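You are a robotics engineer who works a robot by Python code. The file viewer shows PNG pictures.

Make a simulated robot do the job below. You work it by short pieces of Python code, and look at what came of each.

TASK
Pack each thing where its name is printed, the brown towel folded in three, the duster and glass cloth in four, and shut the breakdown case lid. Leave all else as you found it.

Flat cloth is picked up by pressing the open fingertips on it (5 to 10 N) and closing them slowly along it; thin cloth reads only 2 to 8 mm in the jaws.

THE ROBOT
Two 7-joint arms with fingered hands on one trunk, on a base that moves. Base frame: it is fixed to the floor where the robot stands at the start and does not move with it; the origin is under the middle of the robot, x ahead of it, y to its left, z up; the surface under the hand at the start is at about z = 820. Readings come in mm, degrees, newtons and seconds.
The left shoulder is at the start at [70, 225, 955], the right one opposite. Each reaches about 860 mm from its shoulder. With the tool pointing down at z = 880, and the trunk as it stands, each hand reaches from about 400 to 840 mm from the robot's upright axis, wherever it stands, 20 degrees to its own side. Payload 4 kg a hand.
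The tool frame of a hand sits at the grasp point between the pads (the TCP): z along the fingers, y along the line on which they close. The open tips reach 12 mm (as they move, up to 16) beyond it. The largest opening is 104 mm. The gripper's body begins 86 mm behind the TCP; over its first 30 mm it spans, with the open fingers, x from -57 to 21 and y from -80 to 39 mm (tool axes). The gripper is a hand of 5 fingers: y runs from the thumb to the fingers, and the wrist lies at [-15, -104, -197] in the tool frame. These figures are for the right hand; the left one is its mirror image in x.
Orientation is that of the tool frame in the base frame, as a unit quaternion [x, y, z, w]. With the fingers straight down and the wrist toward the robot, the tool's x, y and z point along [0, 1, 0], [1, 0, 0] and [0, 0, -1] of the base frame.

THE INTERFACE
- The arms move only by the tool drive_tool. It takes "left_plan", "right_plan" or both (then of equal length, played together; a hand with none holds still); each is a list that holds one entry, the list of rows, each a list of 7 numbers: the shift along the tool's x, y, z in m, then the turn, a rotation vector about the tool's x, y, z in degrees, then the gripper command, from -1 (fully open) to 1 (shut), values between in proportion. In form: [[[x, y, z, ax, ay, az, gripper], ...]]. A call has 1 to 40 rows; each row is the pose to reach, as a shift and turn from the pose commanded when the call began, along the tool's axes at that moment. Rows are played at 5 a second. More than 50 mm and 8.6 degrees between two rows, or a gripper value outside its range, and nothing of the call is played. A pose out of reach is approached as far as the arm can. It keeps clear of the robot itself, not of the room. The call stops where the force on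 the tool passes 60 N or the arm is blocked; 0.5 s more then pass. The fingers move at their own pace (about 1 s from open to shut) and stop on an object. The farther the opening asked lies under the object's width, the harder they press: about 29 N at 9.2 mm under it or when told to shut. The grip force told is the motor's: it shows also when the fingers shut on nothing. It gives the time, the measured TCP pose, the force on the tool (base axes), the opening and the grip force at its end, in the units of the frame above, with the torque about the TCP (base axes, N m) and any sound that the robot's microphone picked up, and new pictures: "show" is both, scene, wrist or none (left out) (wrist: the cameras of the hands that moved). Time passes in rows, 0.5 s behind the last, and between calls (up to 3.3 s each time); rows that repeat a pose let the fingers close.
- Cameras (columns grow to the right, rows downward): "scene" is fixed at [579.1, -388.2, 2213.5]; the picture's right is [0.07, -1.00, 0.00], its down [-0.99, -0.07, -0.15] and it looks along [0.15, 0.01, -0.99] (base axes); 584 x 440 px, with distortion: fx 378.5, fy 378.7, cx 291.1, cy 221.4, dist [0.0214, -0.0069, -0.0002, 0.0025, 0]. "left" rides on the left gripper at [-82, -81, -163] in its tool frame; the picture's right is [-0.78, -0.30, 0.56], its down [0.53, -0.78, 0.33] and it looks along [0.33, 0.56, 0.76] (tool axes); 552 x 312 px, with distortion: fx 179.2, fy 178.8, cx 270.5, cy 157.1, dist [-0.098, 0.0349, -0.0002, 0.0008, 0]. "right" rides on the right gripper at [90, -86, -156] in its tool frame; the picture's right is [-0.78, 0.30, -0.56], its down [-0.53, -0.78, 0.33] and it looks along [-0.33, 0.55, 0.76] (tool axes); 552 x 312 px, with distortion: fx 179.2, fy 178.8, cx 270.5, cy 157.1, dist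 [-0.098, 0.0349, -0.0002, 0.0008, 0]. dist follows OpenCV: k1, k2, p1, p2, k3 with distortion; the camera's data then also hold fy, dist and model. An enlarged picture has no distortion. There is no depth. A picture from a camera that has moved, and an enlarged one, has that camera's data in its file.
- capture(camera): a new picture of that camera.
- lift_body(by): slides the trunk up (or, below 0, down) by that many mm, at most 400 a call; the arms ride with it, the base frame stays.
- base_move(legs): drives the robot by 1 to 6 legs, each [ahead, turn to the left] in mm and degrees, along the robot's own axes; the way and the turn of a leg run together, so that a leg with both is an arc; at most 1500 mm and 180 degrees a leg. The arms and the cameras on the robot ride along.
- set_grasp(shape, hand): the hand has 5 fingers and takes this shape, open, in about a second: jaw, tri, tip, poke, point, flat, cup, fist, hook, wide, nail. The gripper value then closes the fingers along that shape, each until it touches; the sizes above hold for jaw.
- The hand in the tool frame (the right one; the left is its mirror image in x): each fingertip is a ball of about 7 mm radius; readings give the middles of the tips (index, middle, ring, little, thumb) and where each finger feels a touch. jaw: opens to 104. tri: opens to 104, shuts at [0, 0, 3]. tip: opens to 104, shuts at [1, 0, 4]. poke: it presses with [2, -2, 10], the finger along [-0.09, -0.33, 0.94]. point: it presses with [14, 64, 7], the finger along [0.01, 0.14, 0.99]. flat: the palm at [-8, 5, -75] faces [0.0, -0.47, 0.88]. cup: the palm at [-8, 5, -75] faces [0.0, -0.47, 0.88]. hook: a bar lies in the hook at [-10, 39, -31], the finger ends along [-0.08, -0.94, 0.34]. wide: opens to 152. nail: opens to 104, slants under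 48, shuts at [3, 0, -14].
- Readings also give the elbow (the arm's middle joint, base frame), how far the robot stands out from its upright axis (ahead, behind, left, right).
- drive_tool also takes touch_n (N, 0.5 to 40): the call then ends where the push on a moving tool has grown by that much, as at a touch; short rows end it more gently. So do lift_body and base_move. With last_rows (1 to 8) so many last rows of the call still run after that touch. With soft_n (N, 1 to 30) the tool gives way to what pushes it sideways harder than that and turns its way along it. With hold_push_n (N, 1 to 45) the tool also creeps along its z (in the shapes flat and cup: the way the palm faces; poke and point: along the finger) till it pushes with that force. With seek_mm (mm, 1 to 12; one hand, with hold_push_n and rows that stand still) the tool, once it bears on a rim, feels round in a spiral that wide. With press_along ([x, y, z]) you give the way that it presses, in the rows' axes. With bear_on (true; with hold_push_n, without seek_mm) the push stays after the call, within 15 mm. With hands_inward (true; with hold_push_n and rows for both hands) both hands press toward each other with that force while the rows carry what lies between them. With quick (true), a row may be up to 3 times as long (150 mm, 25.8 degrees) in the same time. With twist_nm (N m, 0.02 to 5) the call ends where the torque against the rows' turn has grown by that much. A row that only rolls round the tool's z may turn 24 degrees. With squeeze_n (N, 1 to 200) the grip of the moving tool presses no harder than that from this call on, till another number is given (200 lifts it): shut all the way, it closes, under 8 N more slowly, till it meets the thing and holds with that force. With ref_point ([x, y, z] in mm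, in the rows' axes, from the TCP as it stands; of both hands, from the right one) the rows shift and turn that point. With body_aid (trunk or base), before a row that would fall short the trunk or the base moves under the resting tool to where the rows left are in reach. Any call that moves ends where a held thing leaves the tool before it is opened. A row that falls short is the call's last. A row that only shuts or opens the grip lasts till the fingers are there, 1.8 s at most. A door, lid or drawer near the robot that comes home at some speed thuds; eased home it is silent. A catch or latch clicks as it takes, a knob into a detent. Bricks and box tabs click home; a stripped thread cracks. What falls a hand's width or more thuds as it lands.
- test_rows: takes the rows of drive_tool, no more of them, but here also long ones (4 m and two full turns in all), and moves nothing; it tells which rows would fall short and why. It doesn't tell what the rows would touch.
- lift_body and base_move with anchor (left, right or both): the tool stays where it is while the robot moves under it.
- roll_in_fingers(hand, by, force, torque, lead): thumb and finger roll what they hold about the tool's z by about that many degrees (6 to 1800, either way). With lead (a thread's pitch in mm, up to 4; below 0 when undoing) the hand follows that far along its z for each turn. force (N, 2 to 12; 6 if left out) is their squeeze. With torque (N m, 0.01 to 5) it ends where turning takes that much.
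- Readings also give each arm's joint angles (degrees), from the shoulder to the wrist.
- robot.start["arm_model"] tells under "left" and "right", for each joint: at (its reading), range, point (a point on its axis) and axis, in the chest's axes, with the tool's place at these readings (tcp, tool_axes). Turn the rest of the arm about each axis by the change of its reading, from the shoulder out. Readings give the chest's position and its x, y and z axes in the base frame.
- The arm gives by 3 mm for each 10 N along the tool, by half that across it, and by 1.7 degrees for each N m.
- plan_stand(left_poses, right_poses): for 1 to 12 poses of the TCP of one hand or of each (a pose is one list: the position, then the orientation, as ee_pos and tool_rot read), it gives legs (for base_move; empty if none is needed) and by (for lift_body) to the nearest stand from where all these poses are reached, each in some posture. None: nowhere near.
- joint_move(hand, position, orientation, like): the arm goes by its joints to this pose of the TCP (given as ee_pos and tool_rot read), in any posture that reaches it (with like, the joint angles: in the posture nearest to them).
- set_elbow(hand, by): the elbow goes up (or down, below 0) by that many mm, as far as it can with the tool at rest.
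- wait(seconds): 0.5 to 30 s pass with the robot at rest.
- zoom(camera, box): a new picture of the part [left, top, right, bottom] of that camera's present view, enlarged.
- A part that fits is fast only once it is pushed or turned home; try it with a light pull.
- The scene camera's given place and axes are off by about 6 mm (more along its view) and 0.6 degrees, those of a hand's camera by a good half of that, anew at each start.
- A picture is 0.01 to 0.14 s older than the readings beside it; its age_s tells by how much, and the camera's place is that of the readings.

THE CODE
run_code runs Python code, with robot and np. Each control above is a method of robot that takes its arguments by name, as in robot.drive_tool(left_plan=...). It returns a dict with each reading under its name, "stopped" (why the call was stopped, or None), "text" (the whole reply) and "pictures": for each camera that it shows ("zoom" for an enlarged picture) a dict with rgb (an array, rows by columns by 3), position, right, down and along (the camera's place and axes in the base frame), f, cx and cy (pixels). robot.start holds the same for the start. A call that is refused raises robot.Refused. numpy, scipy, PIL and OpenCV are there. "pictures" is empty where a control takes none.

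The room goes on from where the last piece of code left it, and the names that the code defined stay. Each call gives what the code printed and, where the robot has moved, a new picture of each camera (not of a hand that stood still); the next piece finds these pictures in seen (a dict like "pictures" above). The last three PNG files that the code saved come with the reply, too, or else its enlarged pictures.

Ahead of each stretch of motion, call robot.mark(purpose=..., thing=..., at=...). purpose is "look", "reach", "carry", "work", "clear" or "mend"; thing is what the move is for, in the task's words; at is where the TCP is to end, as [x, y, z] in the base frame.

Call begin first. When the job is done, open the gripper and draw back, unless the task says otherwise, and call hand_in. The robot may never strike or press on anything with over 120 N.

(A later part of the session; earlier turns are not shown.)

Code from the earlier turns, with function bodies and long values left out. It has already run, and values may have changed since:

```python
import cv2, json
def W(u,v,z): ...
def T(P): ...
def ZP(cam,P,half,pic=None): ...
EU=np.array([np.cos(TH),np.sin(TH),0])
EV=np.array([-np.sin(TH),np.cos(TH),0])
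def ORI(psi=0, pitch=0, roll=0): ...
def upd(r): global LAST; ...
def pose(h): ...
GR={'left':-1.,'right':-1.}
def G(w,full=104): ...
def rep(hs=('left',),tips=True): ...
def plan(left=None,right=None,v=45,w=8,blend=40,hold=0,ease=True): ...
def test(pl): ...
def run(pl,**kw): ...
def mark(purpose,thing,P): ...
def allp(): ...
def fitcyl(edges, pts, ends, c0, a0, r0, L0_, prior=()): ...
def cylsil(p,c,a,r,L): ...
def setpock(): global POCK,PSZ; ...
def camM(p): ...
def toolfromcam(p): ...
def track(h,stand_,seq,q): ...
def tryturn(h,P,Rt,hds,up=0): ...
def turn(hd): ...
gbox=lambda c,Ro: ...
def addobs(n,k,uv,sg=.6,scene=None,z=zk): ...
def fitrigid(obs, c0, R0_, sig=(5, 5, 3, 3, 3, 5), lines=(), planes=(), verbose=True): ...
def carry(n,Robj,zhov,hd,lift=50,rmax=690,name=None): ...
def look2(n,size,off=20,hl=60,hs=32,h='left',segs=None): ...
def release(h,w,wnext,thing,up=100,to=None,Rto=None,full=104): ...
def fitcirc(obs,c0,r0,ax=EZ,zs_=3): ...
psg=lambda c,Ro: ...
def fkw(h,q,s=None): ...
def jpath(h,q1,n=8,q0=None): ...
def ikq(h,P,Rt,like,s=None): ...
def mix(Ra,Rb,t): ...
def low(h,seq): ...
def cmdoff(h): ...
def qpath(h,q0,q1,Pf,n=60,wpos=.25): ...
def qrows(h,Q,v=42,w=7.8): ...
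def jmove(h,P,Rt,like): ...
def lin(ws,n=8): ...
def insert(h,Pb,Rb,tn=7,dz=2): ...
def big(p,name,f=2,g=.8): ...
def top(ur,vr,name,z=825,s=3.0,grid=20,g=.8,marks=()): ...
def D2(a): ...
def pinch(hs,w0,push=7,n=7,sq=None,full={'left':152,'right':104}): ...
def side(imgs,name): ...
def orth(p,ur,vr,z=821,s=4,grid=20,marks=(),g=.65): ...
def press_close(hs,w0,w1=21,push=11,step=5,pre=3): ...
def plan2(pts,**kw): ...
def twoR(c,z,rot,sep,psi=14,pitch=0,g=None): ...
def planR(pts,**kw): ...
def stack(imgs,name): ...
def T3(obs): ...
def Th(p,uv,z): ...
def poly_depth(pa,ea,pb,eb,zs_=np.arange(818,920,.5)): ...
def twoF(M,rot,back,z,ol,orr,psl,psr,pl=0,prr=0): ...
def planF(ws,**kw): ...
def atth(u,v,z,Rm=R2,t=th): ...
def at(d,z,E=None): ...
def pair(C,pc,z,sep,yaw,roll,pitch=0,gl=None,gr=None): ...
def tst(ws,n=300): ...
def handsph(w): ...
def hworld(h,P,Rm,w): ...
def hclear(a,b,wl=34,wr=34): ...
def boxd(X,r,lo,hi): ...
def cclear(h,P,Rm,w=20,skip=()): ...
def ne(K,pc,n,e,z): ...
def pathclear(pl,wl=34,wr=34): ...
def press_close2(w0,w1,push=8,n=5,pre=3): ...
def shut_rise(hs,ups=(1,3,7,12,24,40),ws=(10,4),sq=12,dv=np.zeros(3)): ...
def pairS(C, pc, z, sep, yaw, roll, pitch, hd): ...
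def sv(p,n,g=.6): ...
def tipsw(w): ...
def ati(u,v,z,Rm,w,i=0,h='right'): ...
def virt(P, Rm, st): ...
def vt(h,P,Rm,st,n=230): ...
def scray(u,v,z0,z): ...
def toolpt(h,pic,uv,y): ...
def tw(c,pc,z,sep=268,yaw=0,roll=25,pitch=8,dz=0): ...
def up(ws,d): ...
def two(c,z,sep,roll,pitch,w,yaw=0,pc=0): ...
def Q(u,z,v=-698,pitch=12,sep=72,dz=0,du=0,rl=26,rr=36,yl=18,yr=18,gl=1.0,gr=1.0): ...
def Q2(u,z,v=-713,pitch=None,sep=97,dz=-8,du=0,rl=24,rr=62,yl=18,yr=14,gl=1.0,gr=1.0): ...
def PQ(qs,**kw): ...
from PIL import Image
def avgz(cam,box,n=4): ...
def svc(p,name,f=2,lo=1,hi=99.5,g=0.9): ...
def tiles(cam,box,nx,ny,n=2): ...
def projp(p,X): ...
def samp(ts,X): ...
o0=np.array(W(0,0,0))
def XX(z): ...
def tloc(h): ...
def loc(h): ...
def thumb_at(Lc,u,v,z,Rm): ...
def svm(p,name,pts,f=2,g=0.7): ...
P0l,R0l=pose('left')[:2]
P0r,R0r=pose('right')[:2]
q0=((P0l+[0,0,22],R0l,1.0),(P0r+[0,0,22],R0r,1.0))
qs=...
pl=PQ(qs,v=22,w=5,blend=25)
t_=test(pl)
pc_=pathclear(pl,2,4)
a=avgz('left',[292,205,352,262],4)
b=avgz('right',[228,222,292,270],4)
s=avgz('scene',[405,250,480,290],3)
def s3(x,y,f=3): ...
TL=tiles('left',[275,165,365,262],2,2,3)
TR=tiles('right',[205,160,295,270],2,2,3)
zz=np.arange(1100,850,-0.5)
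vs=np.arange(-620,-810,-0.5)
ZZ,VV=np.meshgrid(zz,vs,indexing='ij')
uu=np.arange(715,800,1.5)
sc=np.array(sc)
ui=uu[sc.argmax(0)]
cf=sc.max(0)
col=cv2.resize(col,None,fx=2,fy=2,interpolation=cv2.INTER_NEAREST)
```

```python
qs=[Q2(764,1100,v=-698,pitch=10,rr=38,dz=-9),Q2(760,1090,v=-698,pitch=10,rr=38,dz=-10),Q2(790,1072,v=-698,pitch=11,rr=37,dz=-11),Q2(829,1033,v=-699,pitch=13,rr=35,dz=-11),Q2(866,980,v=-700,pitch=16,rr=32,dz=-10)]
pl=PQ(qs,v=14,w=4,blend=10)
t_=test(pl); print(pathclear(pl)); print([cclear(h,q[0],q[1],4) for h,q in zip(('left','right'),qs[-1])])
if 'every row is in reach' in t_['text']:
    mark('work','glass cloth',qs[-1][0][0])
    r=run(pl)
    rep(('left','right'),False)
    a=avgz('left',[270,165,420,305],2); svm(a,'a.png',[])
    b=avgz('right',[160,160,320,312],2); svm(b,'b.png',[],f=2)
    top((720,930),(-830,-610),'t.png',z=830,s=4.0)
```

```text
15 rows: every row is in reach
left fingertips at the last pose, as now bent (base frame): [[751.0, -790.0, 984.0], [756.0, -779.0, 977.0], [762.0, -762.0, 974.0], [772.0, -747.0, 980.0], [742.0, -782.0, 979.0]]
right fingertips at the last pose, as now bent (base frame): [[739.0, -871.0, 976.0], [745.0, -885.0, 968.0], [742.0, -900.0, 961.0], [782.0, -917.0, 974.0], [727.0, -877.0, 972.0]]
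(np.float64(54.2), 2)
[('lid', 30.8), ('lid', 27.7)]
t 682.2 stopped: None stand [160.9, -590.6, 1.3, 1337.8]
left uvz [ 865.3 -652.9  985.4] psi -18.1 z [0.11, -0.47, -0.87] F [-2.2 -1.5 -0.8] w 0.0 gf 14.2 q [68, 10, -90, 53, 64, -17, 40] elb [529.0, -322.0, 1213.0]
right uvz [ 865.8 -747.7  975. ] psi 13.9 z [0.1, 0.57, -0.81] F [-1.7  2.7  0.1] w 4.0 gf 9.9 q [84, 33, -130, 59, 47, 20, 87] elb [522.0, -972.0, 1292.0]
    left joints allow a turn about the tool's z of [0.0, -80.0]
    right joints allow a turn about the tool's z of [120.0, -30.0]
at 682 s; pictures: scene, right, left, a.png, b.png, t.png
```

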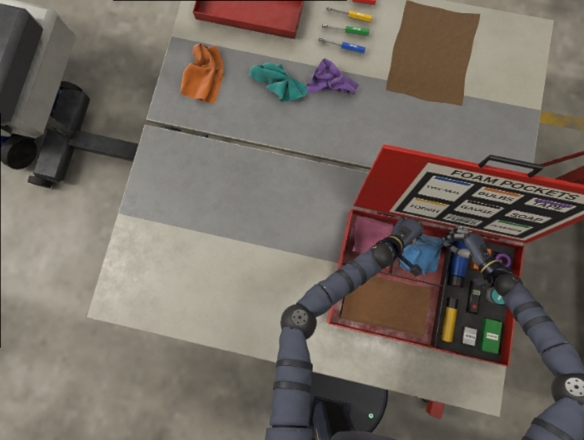

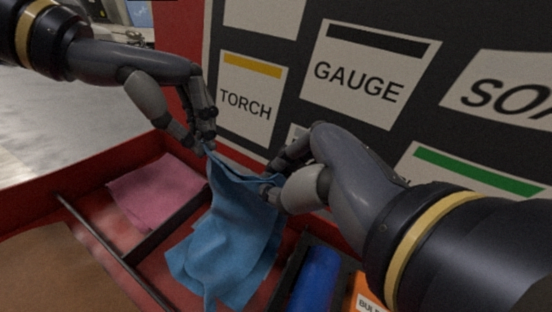

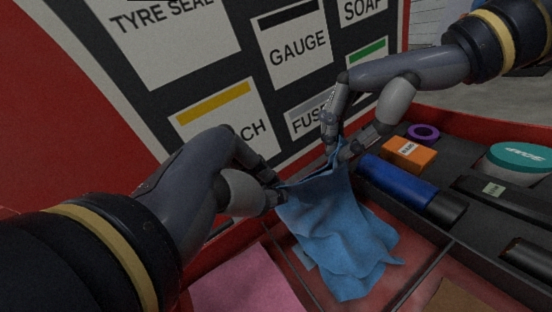

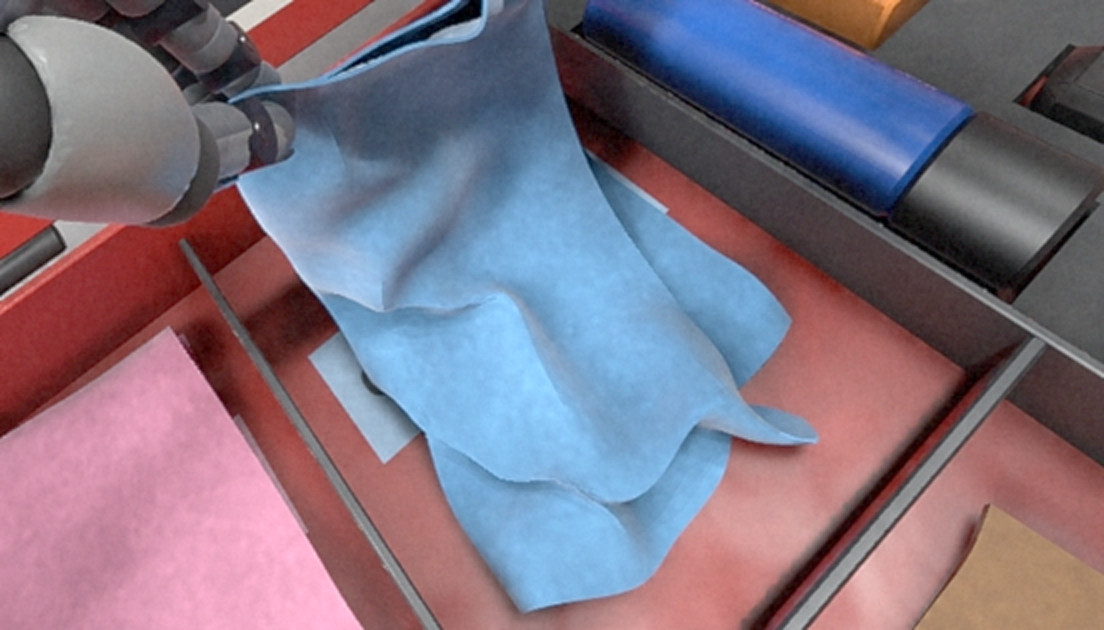

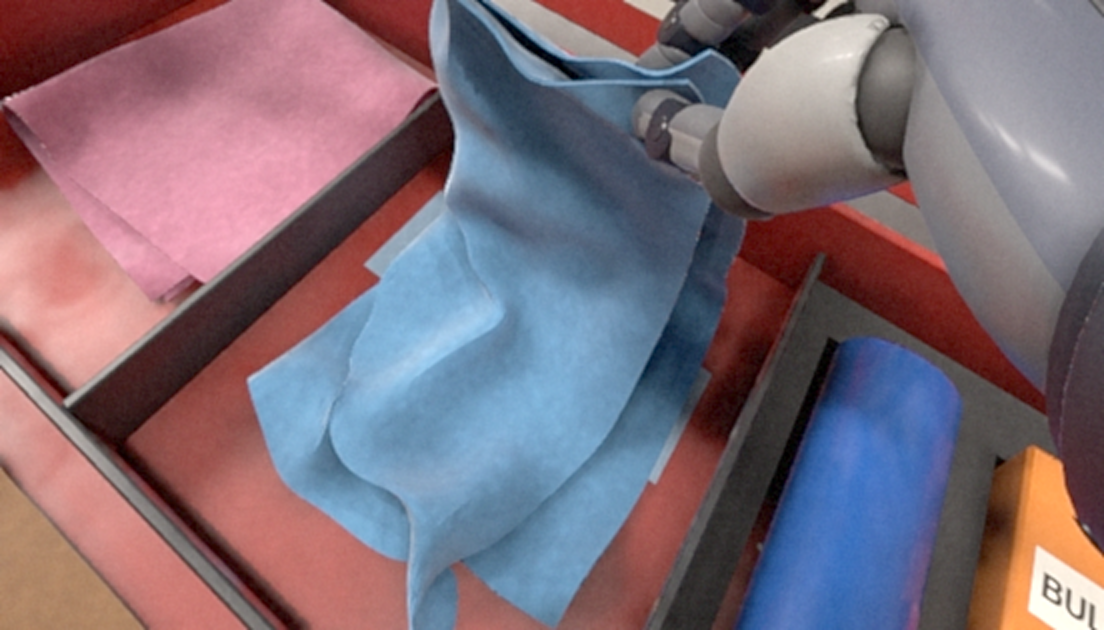

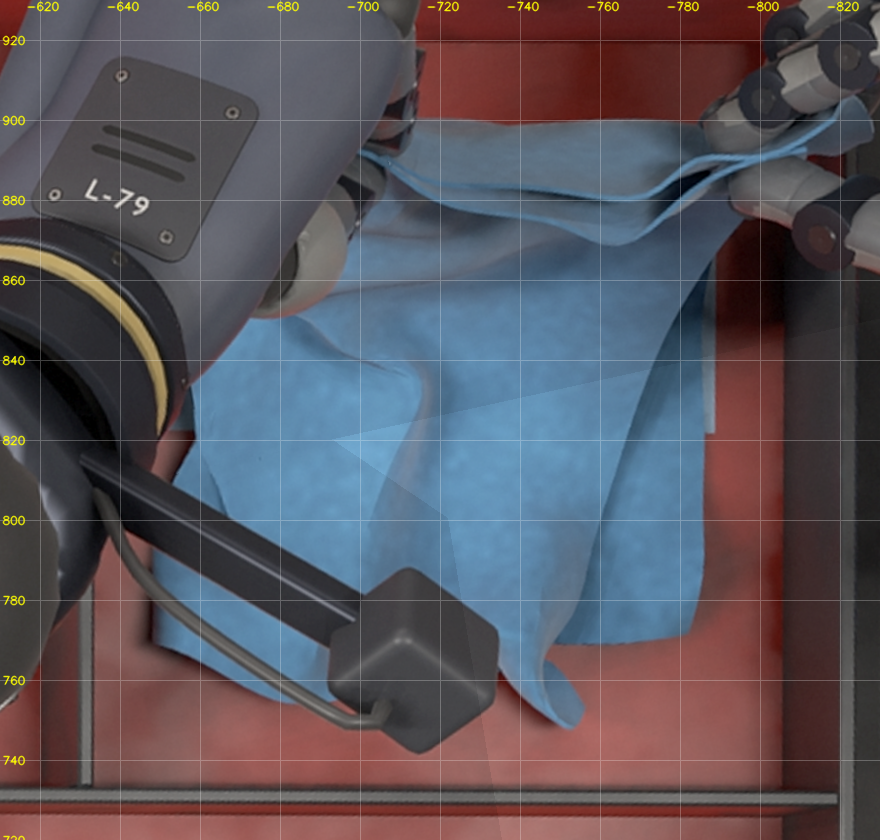

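```python
for (u,z) in [(786,866),(786,860),(790,856)]:
  for p in (16,22,28):
    out=[]
    for rl,yl in ((24,18),(14,28)):
        q=Q2(u,z,v=-710,pitch=p,rl=rl,yl=yl,dz=-4); out.append(cclear('left',q[0][0],q[0][1],24))
    for rr,yr in ((20,14),(12,14),(8,20)):
        q=Q2(u,z,v=-710,pitch=p,rr=rr,yr=yr,dz=-4); out.append(cclear('right',q[1][0],q[1][1],24))
    print(u,z,p,out)
```

```text
786 866 16 [('divV', -5.7), ('divV', 3.1), ('foam', -0.8), ('foam', -0.1), ('foam', 4.3)]
786 866 22 [('divV', -4.0), ('divV', 4.5), ('foam', -0.9), ('foam', 0.9), ('foam', 5.1)]
786 866 28 [('divV', -2.1), ('divV', 5.9), ('foam', -0.6), ('foam', 2.0), ('foam', 5.9)]
786 860 16 [('divV', -6.0), ('divV', -0.5), ('foam', -0.8), ('foam', -1.3), ('foam', 2.0)]
786 860 22 [('divV', -6.0), ('divV', 0.1), ('foam', -0.9), ('foam', -1.5), ('foam', 2.0)]
786 860 28 [('divV', -6.1), ('divV', 0.9), ('foam', -1.0), ('foam', -1.5), ('foam', 2.1)]
790 856 16 [('divV', -6.0), ('divV', -1.0), ('foam', -0.8), ('foam', -1.3), ('foam', 1.9)]
790 856 22 [('divV', -6.0), ('divV', -1.4), ('foam', -0.9), ('foam', -1.5), ('foam', 1.5)]
790 856 28 [('divV', -6.1), ('divV', -1.4), ('foam', -1.0), ('foam', -1.8), ('foam', 1.0)]
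at 682 s; pictures: none, as the robot has not moved
```

```python
qs=[Q2(860,952,v=-703,pitch=20,rl=22,rr=27,yl=20,yr=15,dz=-8),Q2(826,910,v=-708,pitch=25,rl=18,rr=18,yl=23,yr=17,dz=-5,sep=96),Q2(790,875,v=-709,pitch=28,rl=15,rr=11,yl=25,yr=19,dz=-2,sep=95)]
print([[cclear(h,q[0],q[1],w) for h,q in zip(('left','right'),qs[-1])] for w in (4,26)])
pl=PQ(qs,v=14,w=4,blend=20)
t_=test(pl); print(pathclear(pl))
if 'every row is in reach' in t_['text']:
    mark('work','glass cloth',qs[-1][0][0])
    r=run(pl)
    rep(('left','right'),False)
    a=avgz('left',[235,115,385,255],2); svm(a,'a.png',[])
    b=avgz('right',[160,120,320,275],2); svm(b,'b.png',[],f=2)
    top((720,930),(-830,-610),'t.png',z=835,s=4.0)
```

```text
[[('divV', 7.1), ('foam', 7.9)], [('divV', 11.8), ('foam', 13.9)]]
11 rows: every row is in reach
left fingertips at the last pose, as now bent (base frame): [[675.0, -786.0, 875.0], [683.0, -775.0, 869.0], [691.0, -759.0, 869.0], [699.0, -745.0, 877.0], [669.0, -778.0, 868.0]]
right fingertips at the last pose, as now bent (base frame): [[663.0, -867.0, 874.0], [669.0, -883.0, 873.0], [667.0, -900.0, 870.0], [701.0, -913.0, 897.0], [652.0, -875.0, 869.0]]
(np.float64(46.6), 10)
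t 684.8 stopped: None stand [160.9, -590.5, 1.3, 1337.8]
left uvz [ 791.1 -661.3  875.7] psi -24.9 z [0.31, -0.42, -0.85] F [-1.4 -1.8 -0.7] w 0.0 gf 14.3 q [37, 8, -61, 60, 10, -11, 42] elb [429.0, -332.0, 1079.0]
right uvz [ 789.8 -757.9  874. ] psi 19.4 z [0.37, 0.33, -0.87] F [-0.   2.6 -0.8] w 4.0 gf 10.3 q [29, 38, -55, 76, 28, -6, 32] elb [381.0, -1003.0, 1109.0]
    left joints allow a turn about the tool's z of [60.0, -20.0]
    right joints allow a turn about the tool's z of [70.0, -290.0]
at 685 s; pictures: scene, right, left, a.png, b.png, t.png
```

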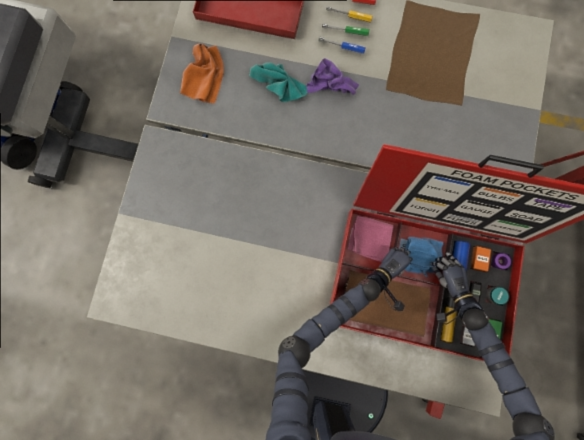

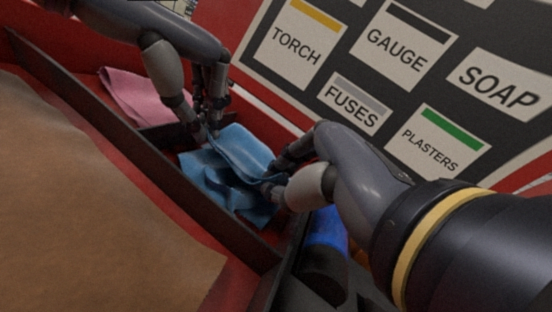

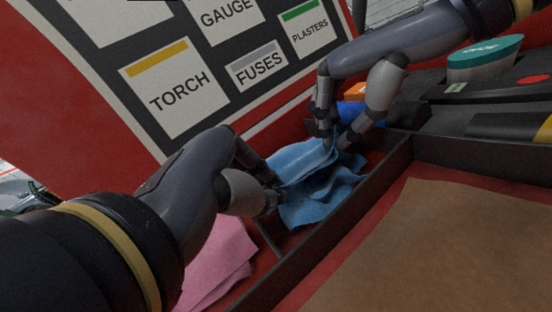

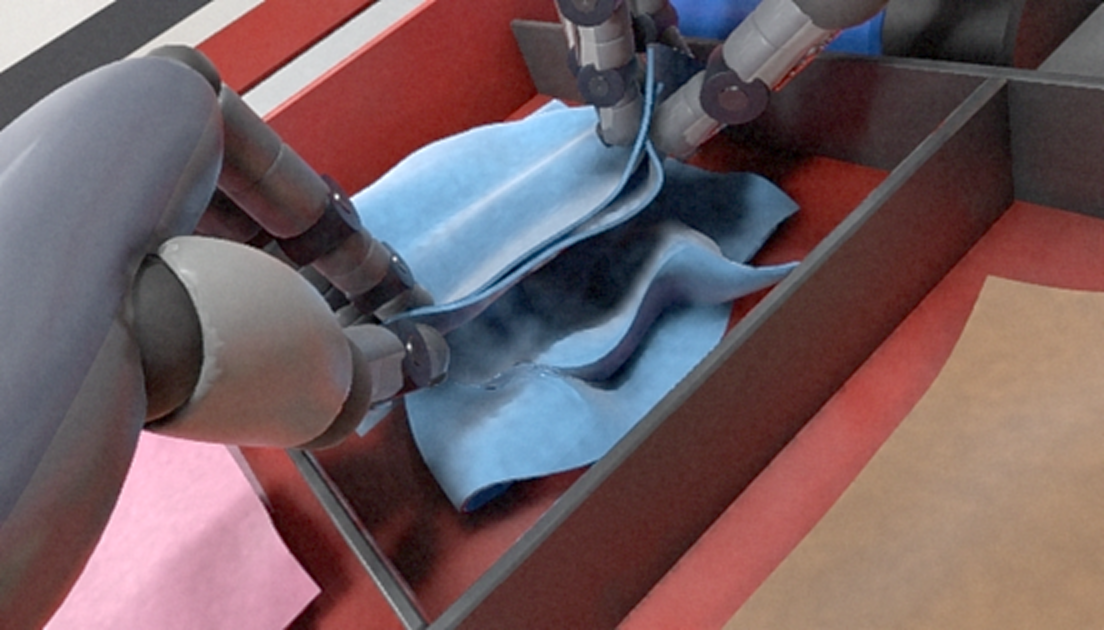

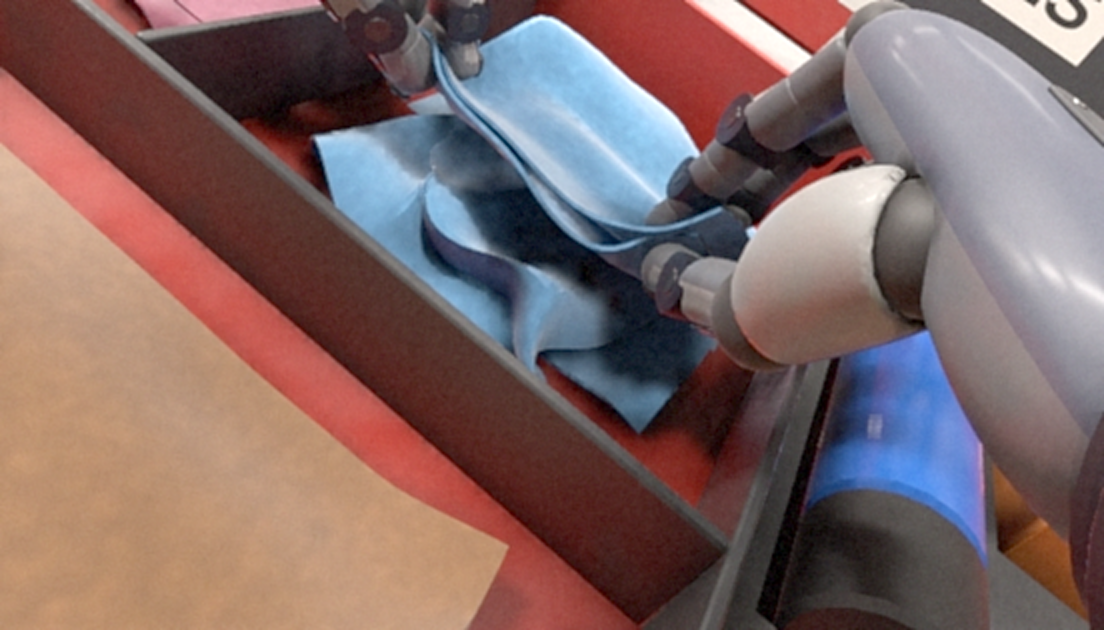

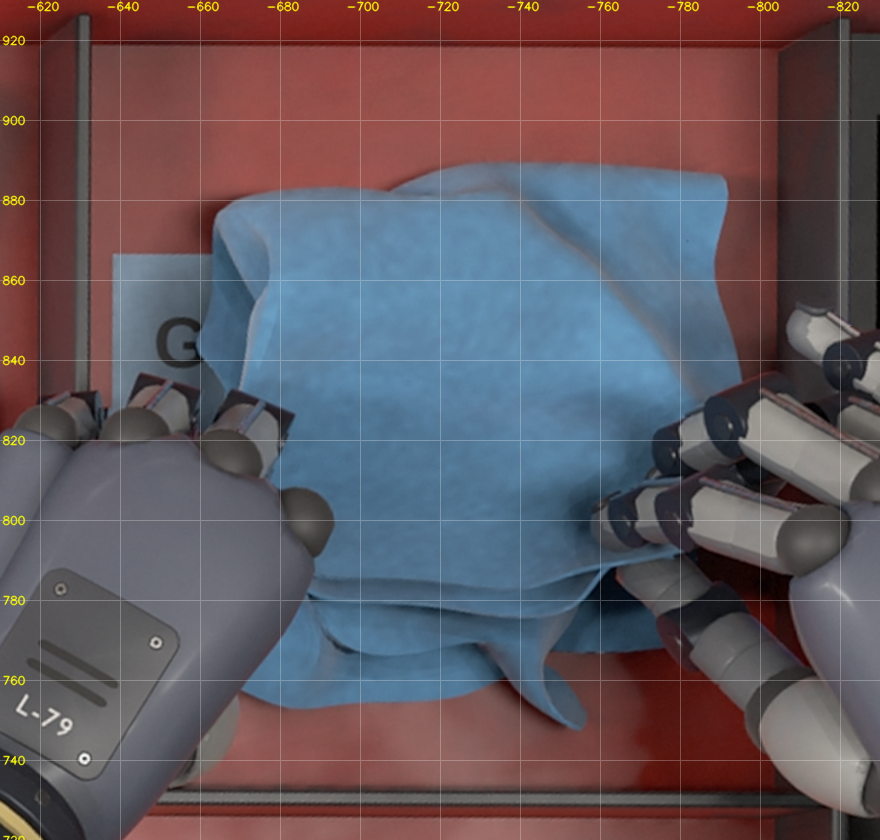

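```python
Pl,Rl=pose('left')[:2]; Pr,Rr=pose('right')[:2]
gl,gr=G(28,152),G(28,104)
mark('clear','glass cloth',W(700,-560,1010))
r=robot.drive_tool(left_plan=[[[0,0,0,0,0,0,gl]]*2],right_plan=[[[0,0,0,0,0,0,gr]]*2]); upd(r)
GR['left']=gl; GR['right']=gr
EUa,EVa=np.array(EU),np.array(EV); up=np.array([0,0,1.])
L=[(Pl-16*EUa+9*up,Rl,gl),(Pl-32*EUa+45*up+6*EVa,Rl,gl),(np.array(W(700,-570,1010)),ORI(-25,22,-15),gl)]
Rw=[(Pr-16*EUa+9*up,Rr,gr),(Pr-32*EUa+45*up-6*EVa,Rr,gr),(np.array(W(720,-830,1020)),ORI(19,22,15),gr)]
print([cclear('left',p[0],p[1],28) for p in L],[cclear('right',p[0],p[1],28) for p in Rw])
pl=plan(left=L,right=Rw,v=22,w=5,blend=10)
t_=test(pl)
if 'every row is in reach' in t_['text']:
    r=run(pl)
    rep(('left','right'),False)
    top((720,930),(-830,-610),'t.png',z=838,s=4.0)
    a=ZP('left',W(820,-715,835),50); sv(a,'a.png',0.7)
    b=ZP('right',W(820,-715,835),50); sv(b,'b.png',0.7)
```

```text
[('divU', 15.7), ('divU', 35.6), ('divU', 132.4)] [('divU', 13.0), ('divU', 33.5), ('items', 109.1)]
11 rows: every row is in reach
left fingertips at the last pose, as now bent (base frame): [[611.0, -693.0, 1016.0], [623.0, -681.0, 1012.0], [632.0, -666.0, 1011.0], [642.0, -651.0, 1020.0], [582.0, -666.0, 999.0]]
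right fingertips at the last pose, as now bent (base frame): [[595.0, -925.0, 1025.0], [599.0, -941.0, 1021.0], [603.0, -957.0, 1021.0], [604.0, -975.0, 1029.0], [557.0, -937.0, 1009.0]]
t 688.6 stopped: None stand [160.8, -590.5, 1.3, 1338.7]
left uvz [ 699.9 -570.  1009.9] psi -25.1 z [0.22, -0.39, -0.89] F [-1.2 -1.6 -1.4] w 28.8 gf 0.1 q [36, 34, -59, 108, 23, -40, 45] elb [396.0, -187.0, 1117.0]
right uvz [ 719.1 -829.8 1019.7] psi 18.8 z [0.26, 0.36, -0.89] F [-1.   1.1 -1.1] w 29.4 gf 0.0 q [36, 68, -58, 107, 53, -16, 31] elb [331.0, -1112.0, 1232.0]
    left joints allow a turn about the tool's z of [30.0, -100.0]
    right joints allow a turn about the tool's z of [160.0, 0.0]
at 689 s; pictures: scene, right, left, t.png, a.png, b.png
```

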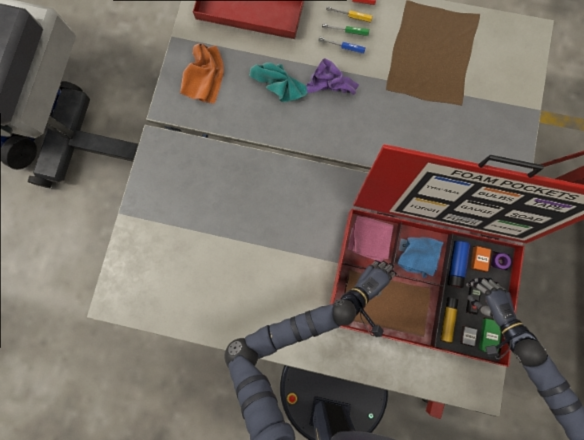

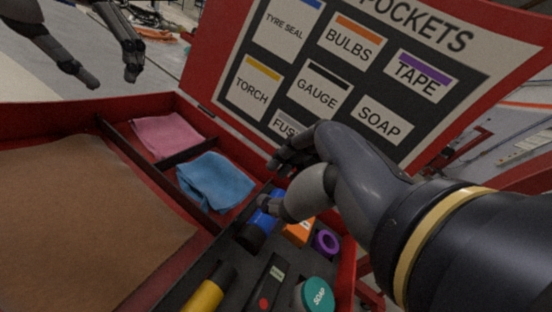

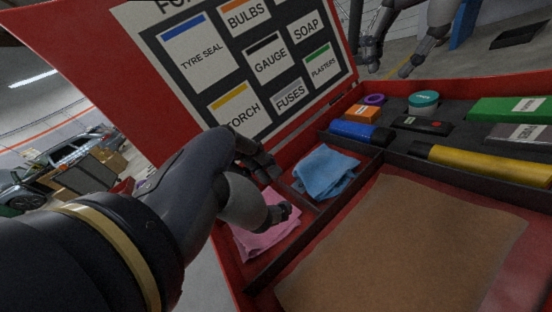

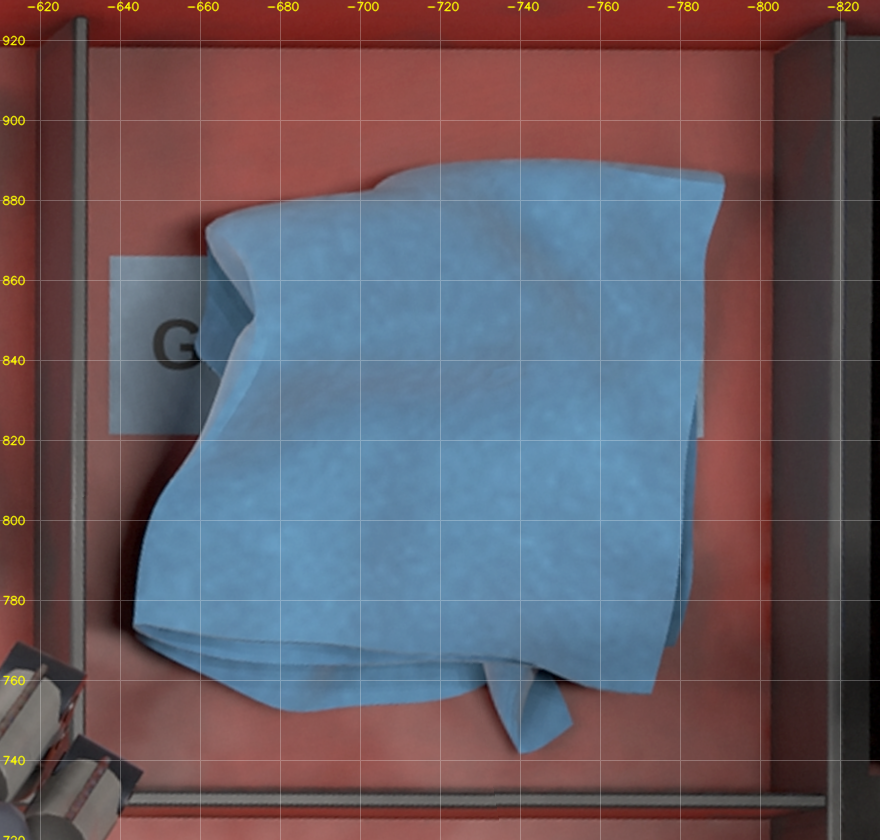

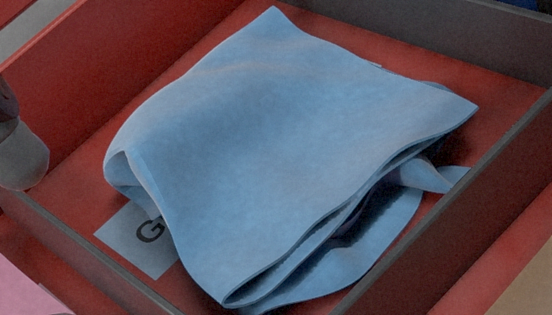

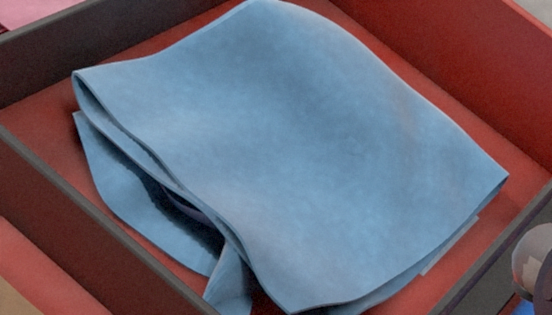

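```python
def hmap(T1,T2,ur,vr,name,zr=(822,890),step=15,sig=12):
    us=np.arange(ur[1],ur[0],-0.5); vs=np.arange(vr[1],vr[0],-0.5)
    UU,VV=np.meshgrid(us,vs,indexing='ij'); zs=np.arange(zr[0],zr[1],1.5); sc=[]
    for z in zs:
        X=o0+UU[...,None]*np.array(EU)+VV[...,None]*np.array(EV)+z*np.array([0,0,1.])
        A_,ma=samp(T1,X); B_,mb=samp(T2,X)
        def bp(i): return cv2.GaussianBlur(i,(0,0),2)-cv2.GaussianBlur(i,(0,0),8)
        A_=np.clip(bp(A_),-.015,.015); B_=np.clip(bp(B_),-.015,.015)
        gb=lambda i: cv2.GaussianBlur(i,(0,0),sig)
        sc.append(gb(A_*B_)/np.sqrt(gb(A_*A_)*gb(B_*B_)+1e-12)*ma*mb)
    sc=np.array(sc); zi=zs[sc.argmax(0)]; cf=sc.max(0)
    col=cv2.applyColorMap(((zi-zr[0])/(zr[1]-zr[0])*255).astype(np.uint8),cv2.COLORMAP_TURBO)[...,::-1].copy(); col[cf<0.4]=0
    col=cv2.resize(col,None,fx=2,fy=2,interpolation=cv2.INTER_NEAREST)
    for u in np.arange(ur[0]+5,ur[1],step):
        for v in np.arange(vr[0]+5,vr[1],step):
            i=int((ur[1]-u)*2); j=int((vr[1]-v)*2)
            if cf[i,j]>0.4: cv2.putText(col,str(int(zi[i,j])),(j*2-13,i*2+4),cv2.FONT_HERSHEY_SIMPLEX,0.42,(255,255,255),1)
    for u in range(ur[0]+10,ur[1],20): cv2.putText(col,str(u),(0,int((ur[1]-u)*4)),cv2.FONT_HERSHEY_SIMPLEX,0.45,(255,255,0),1)
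    for v in range(vr[0]+10,vr[1],20): cv2.putText(col,str(v),(int((vr[1]-v)*4)-18,12),cv2.FONT_HERSHEY_SIMPLEX,0.45,(255,255,0),1)
    Image.fromarray(col).save(name)
TL=[avgz('left',[285,138,368,207],4)]; TR=[avgz('right',[170,145,262,220],4)]
hmap(TL,TR,(730,910),(-810,-630),'hm.png')
svc(TL[0],'a.png',f=2); svc(TR[0],'b.png',f=2)
```

```text
at 689 s; pictures: hm.png, a.png, b.png
```

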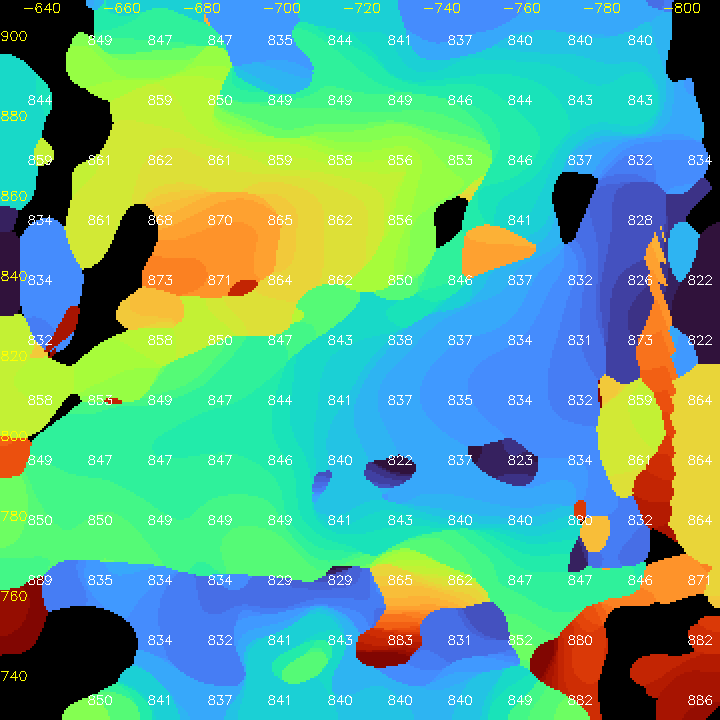

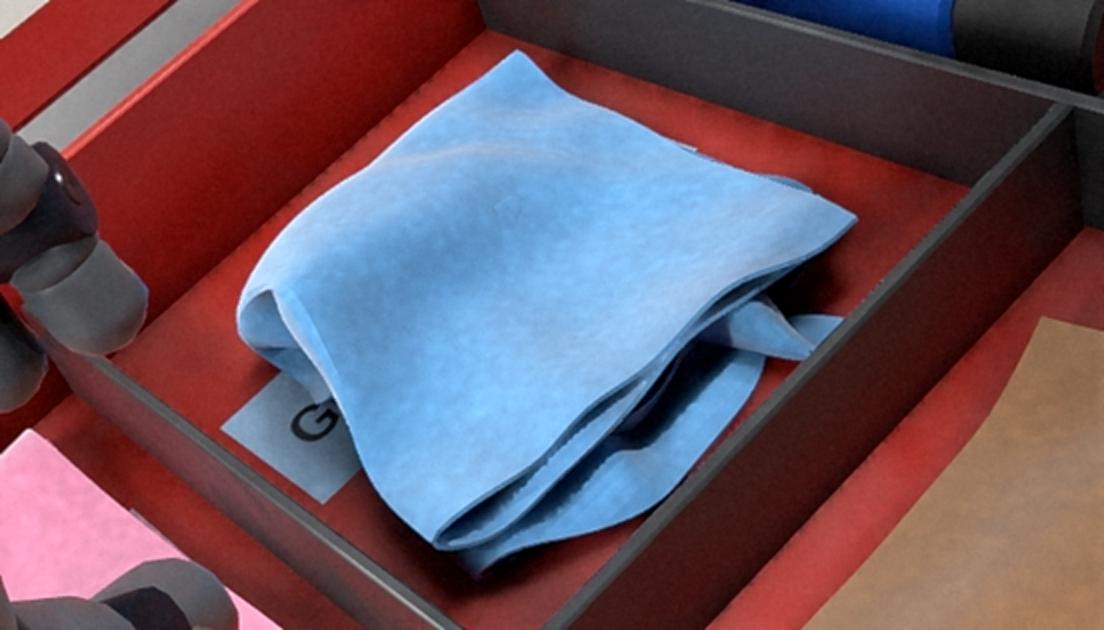

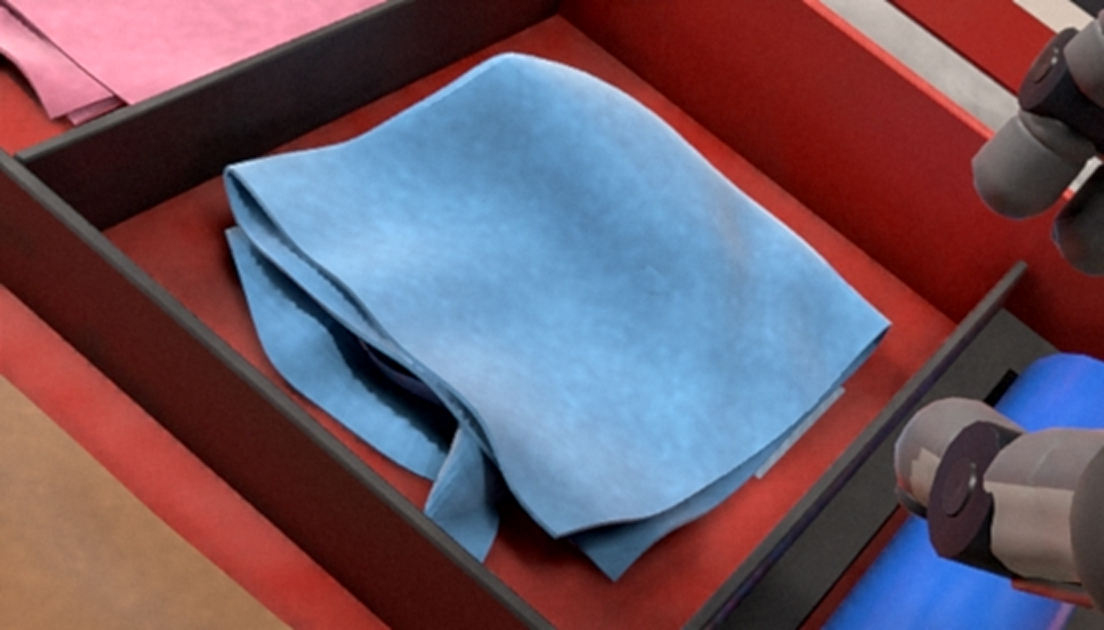

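```python
Rp=ORI(-10,7,-3); LLo=loc('left'); print(np.round(LLo,1))
Pp=np.array(W(843,-696,849))
print(np.round([T(Pp+Rp@t) for t in LLo])); print(cclear('left',Pp,Rp,28),cclear('left',Pp+[0,0,60]-12*EUa,Rp,28))
gl=G(28,152)
pl=plan(left=[(Pp+[0,0,62]-14*EUa,Rp,gl),(Pp+[0,0,26],Rp,gl)],v=30,w=6,blend=20)
t_=test(pl)
print(hclear((Pp,Rp),pose('right')[:2],28,28))
```

```text
[[ -5.9  21.1   4.5]
 [ 10.7  21.6   4.4]
 [ 28.3  21.1  -0.7]
 [ 42.7  23.7 -12.7]
 [  0.2 -22.    2.7]]
[[ 863. -706.  847.]
 [ 867. -690.  847.]
 [ 869. -672.  851.]
 [ 872. -657.  862.]
 [ 822. -692.  844.]]
('floor', 9.3) ('lid', 47.4)
10 rows: every row is in reach
left fingertips at the last pose, as now bent (base frame): [[737.0, -836.0, 873.0], [743.0, -820.0, 872.0], [748.0, -804.0, 875.0], [754.0, -790.0, 888.0], [698.0, -816.0, 868.0]]
(np.float64(32.7), 32, 0)
at 689 s; pictures: scene
```

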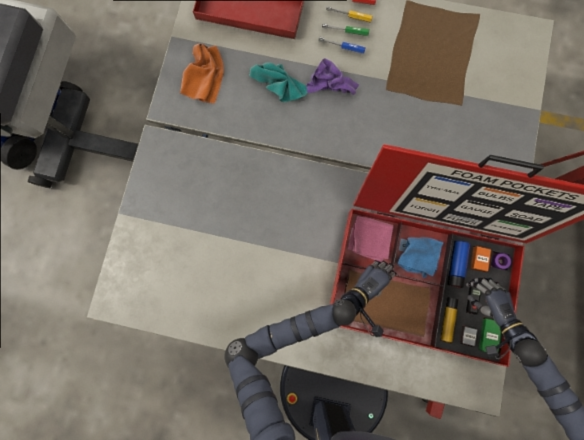

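```python
Pp=np.array(W(836,-697,846))
pl=plan(left=[(Pp+[0,0,62]-14*EUa,Rp,gl),(Pp+[0,0,28],Rp,gl)],v=30,w=6,blend=20)
mark('work','glass cloth',Pp)
r=run(pl)
pl=plan(left=[(Pp,Rp,gl)],v=6,w=6,hold=2)
r=run(pl,touch_n=7)
rep(('left',),True)
b=avgz('right',[170,135,272,220],2); svc(b,'b0.png',f=2)
Rk=ORI(-10,22,-5)
pl=plan(left=[(pose('left')[0]+[0,0,70]-8*EUa,Rp,gl),(np.array(W(740,-590,1000)),ORI(-10,15,-4),gl),(np.array(W(620,-330,1020)),Rk,gl)],v=40,w=6,blend=30)
t_=test(pl)
if 'every row is in reach' in t_['text']:
    mark('clear','glass cloth',W(620,-330,1020))
    r=run(pl); rep(('left',),False)
    top((720,930),(-830,-610),'t.png',z=838,s=4.0)
    b=avgz('right',[170,145,262,220],3); svc(b,'b.png',f=2)
```

```text
t 692.0 stopped: None stand [160.9, -590.4, 1.3, 1338.0]
left uvz [ 835.2 -696.6  866.5] psi -10.0 z [0.11, -0.07, -0.99] F [ 1.3 -1.3  0. ] w 28.8 gf 0.0 q [56, -17, -76, 22, 21, -34, 55] elb [488.0, -475.0, 1170.0]
   tips [[-5.9, 21.1, 4.5], [10.7, 21.6, 4.4], [28.3, 21.1, -0.7], [42.7, 23.7, -12.7], [0.2, -22.0, 2.7]]
    left hand out of reach, approached as far as the arm can row 3 (row 3: the arm would meet the robot's body; short by 8.0 mm and 0.0 degrees)
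    left joints allow a turn about the tool's z of [10.0, 0.0]
14 rows: every row is in reach
left fingertips at the last pose, as now bent (base frame): [[575.0, -440.0, 1025.0], [582.0, -424.0, 1024.0], [586.0, -407.0, 1026.0], [590.0, -392.0, 1038.0], [540.0, -421.0, 1009.0]]
t 695.3 stopped: None stand [160.8, -590.4, 1.3, 1338.3]
left uvz [ 619.  -330.6 1020.5] psi -10.0 z [0.35, -0.15, -0.92] F [ 0.3 -1.4  0.5] w 28.8 gf 0.1 q [41, 78, -77, 130, -6, -38, 88] elb [278.0, -44.0, 1277.0]
    left joints allow a turn about the tool's z of [30.0, -110.0]
at 695 s; pictures: scene, left, b0.png, t.png, b.png
```

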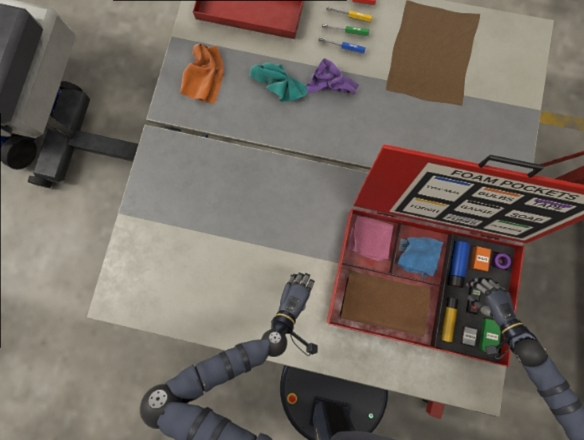

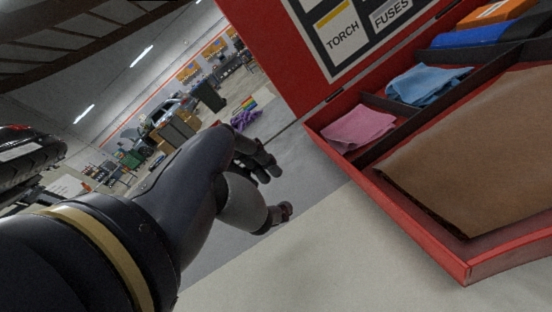

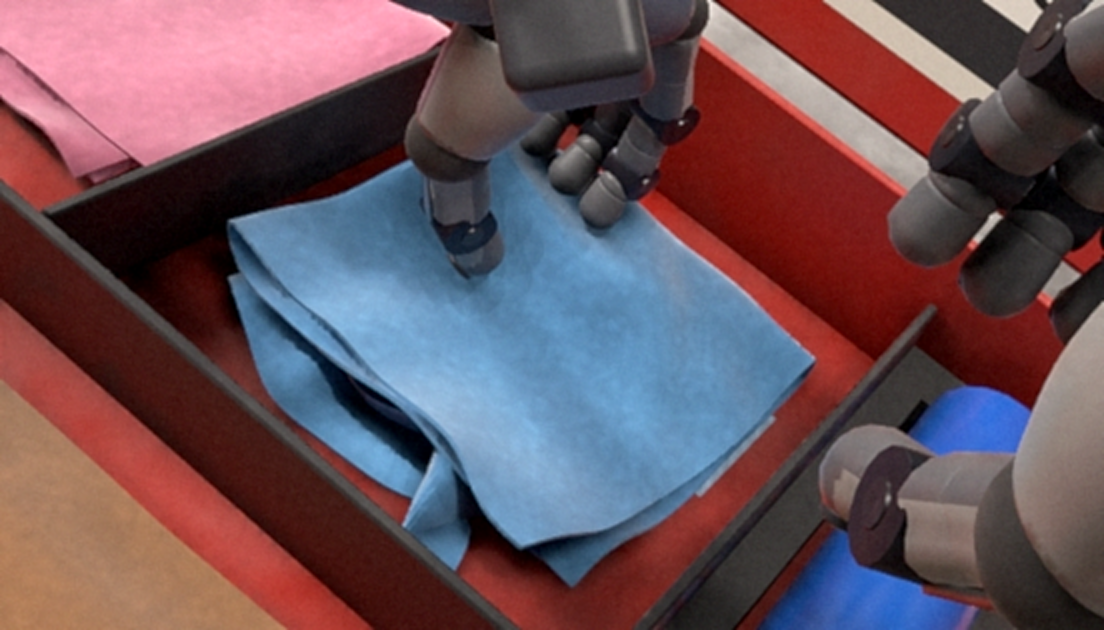

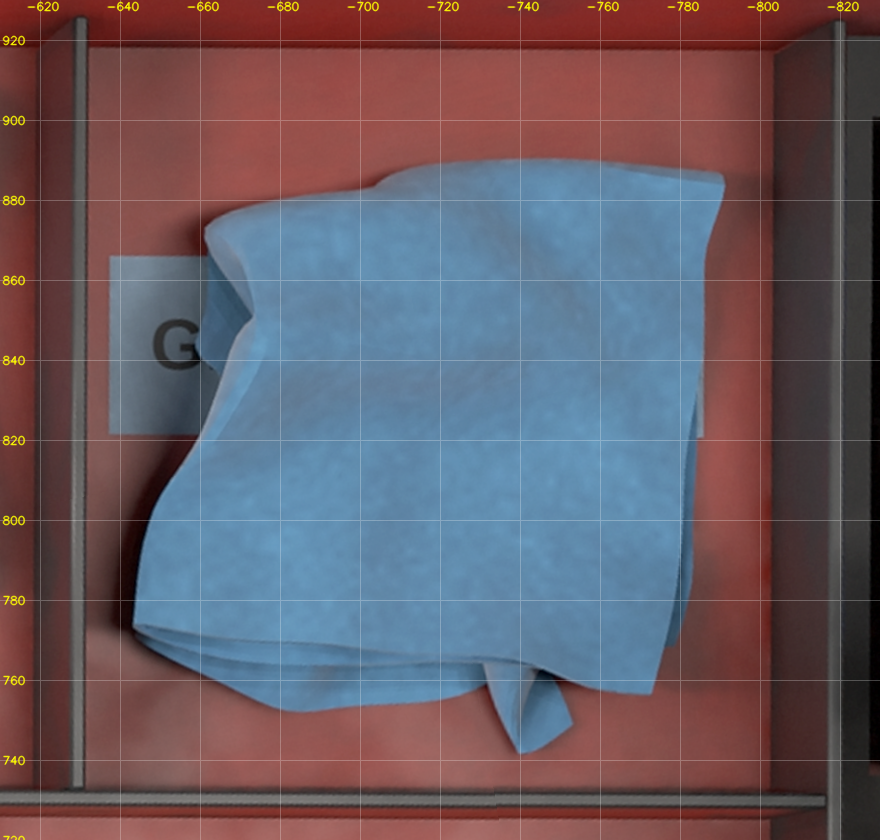

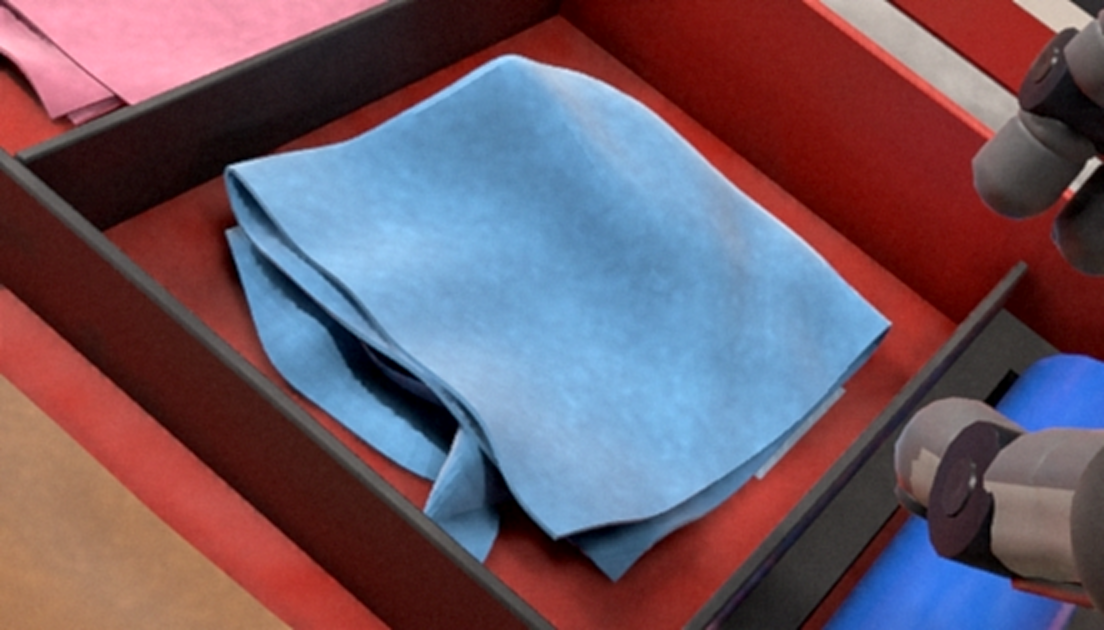

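```python
g0=G(6,104)
for ps,p,rl in [(12,15,4),(18,20,4),(20,25,6)]:
    Rp=ORI(ps,p,rl); Pp=np.array(W(850,-684,844))
    print(ps,p,rl,np.round([T(Pp+Rp@np.array(t)) for t in tipsw(6)]).tolist(),cclear('right',Pp,Rp,6,skip=('floor',)))
    pl=plan(right=[(Pp+[0,0,70]-16*EUa,Rp,g0),(Pp+[0,0,30],Rp,g0),(Pp-[0,0,3],Rp,g0)],v=30,w=6,blend=20)
    t_=test(pl)
```

```text
12 15 4 [[860.0, -676.0, 843.0], [863.0, -692.0, 842.0], [867.0, -708.0, 845.0], [869.0, -724.0, 856.0], [840.0, -686.0, 838.0]] ('farwall', 30.7)
11 rows: every row is in reach
right fingertips at the last pose, as now bent (base frame): [[749.0, -805.0, 843.0], [750.0, -822.0, 842.0], [751.0, -838.0, 845.0], [750.0, -854.0, 856.0], [708.0, -813.0, 832.0]]
18 20 4 [[859.0, -675.0, 844.0], [864.0, -691.0, 843.0], [869.0, -706.0, 846.0], [872.0, -722.0, 857.0], [841.0, -687.0, 837.0]] ('farwall', 31.5)
11 rows: every row is in reach
right fingertips at the last pose, as now bent (base frame): [[748.0, -803.0, 845.0], [751.0, -820.0, 844.0], [753.0, -836.0, 847.0], [753.0, -852.0, 857.0], [709.0, -815.0, 831.0]]
20 25 6 [[858.0, -674.0, 845.0], [865.0, -690.0, 844.0], [870.0, -706.0, 846.0], [873.0, -722.0, 856.0], [842.0, -687.0, 836.0]] ('farwall', 33.1)
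11 rows: every row is in reach
right fingertips at the last pose, as now bent (base frame): [[747.0, -802.0, 847.0], [751.0, -819.0, 845.0], [754.0, -835.0, 848.0], [754.0, -851.0, 857.0], [710.0, -815.0, 829.0]]
at 695 s; pictures: scene
```

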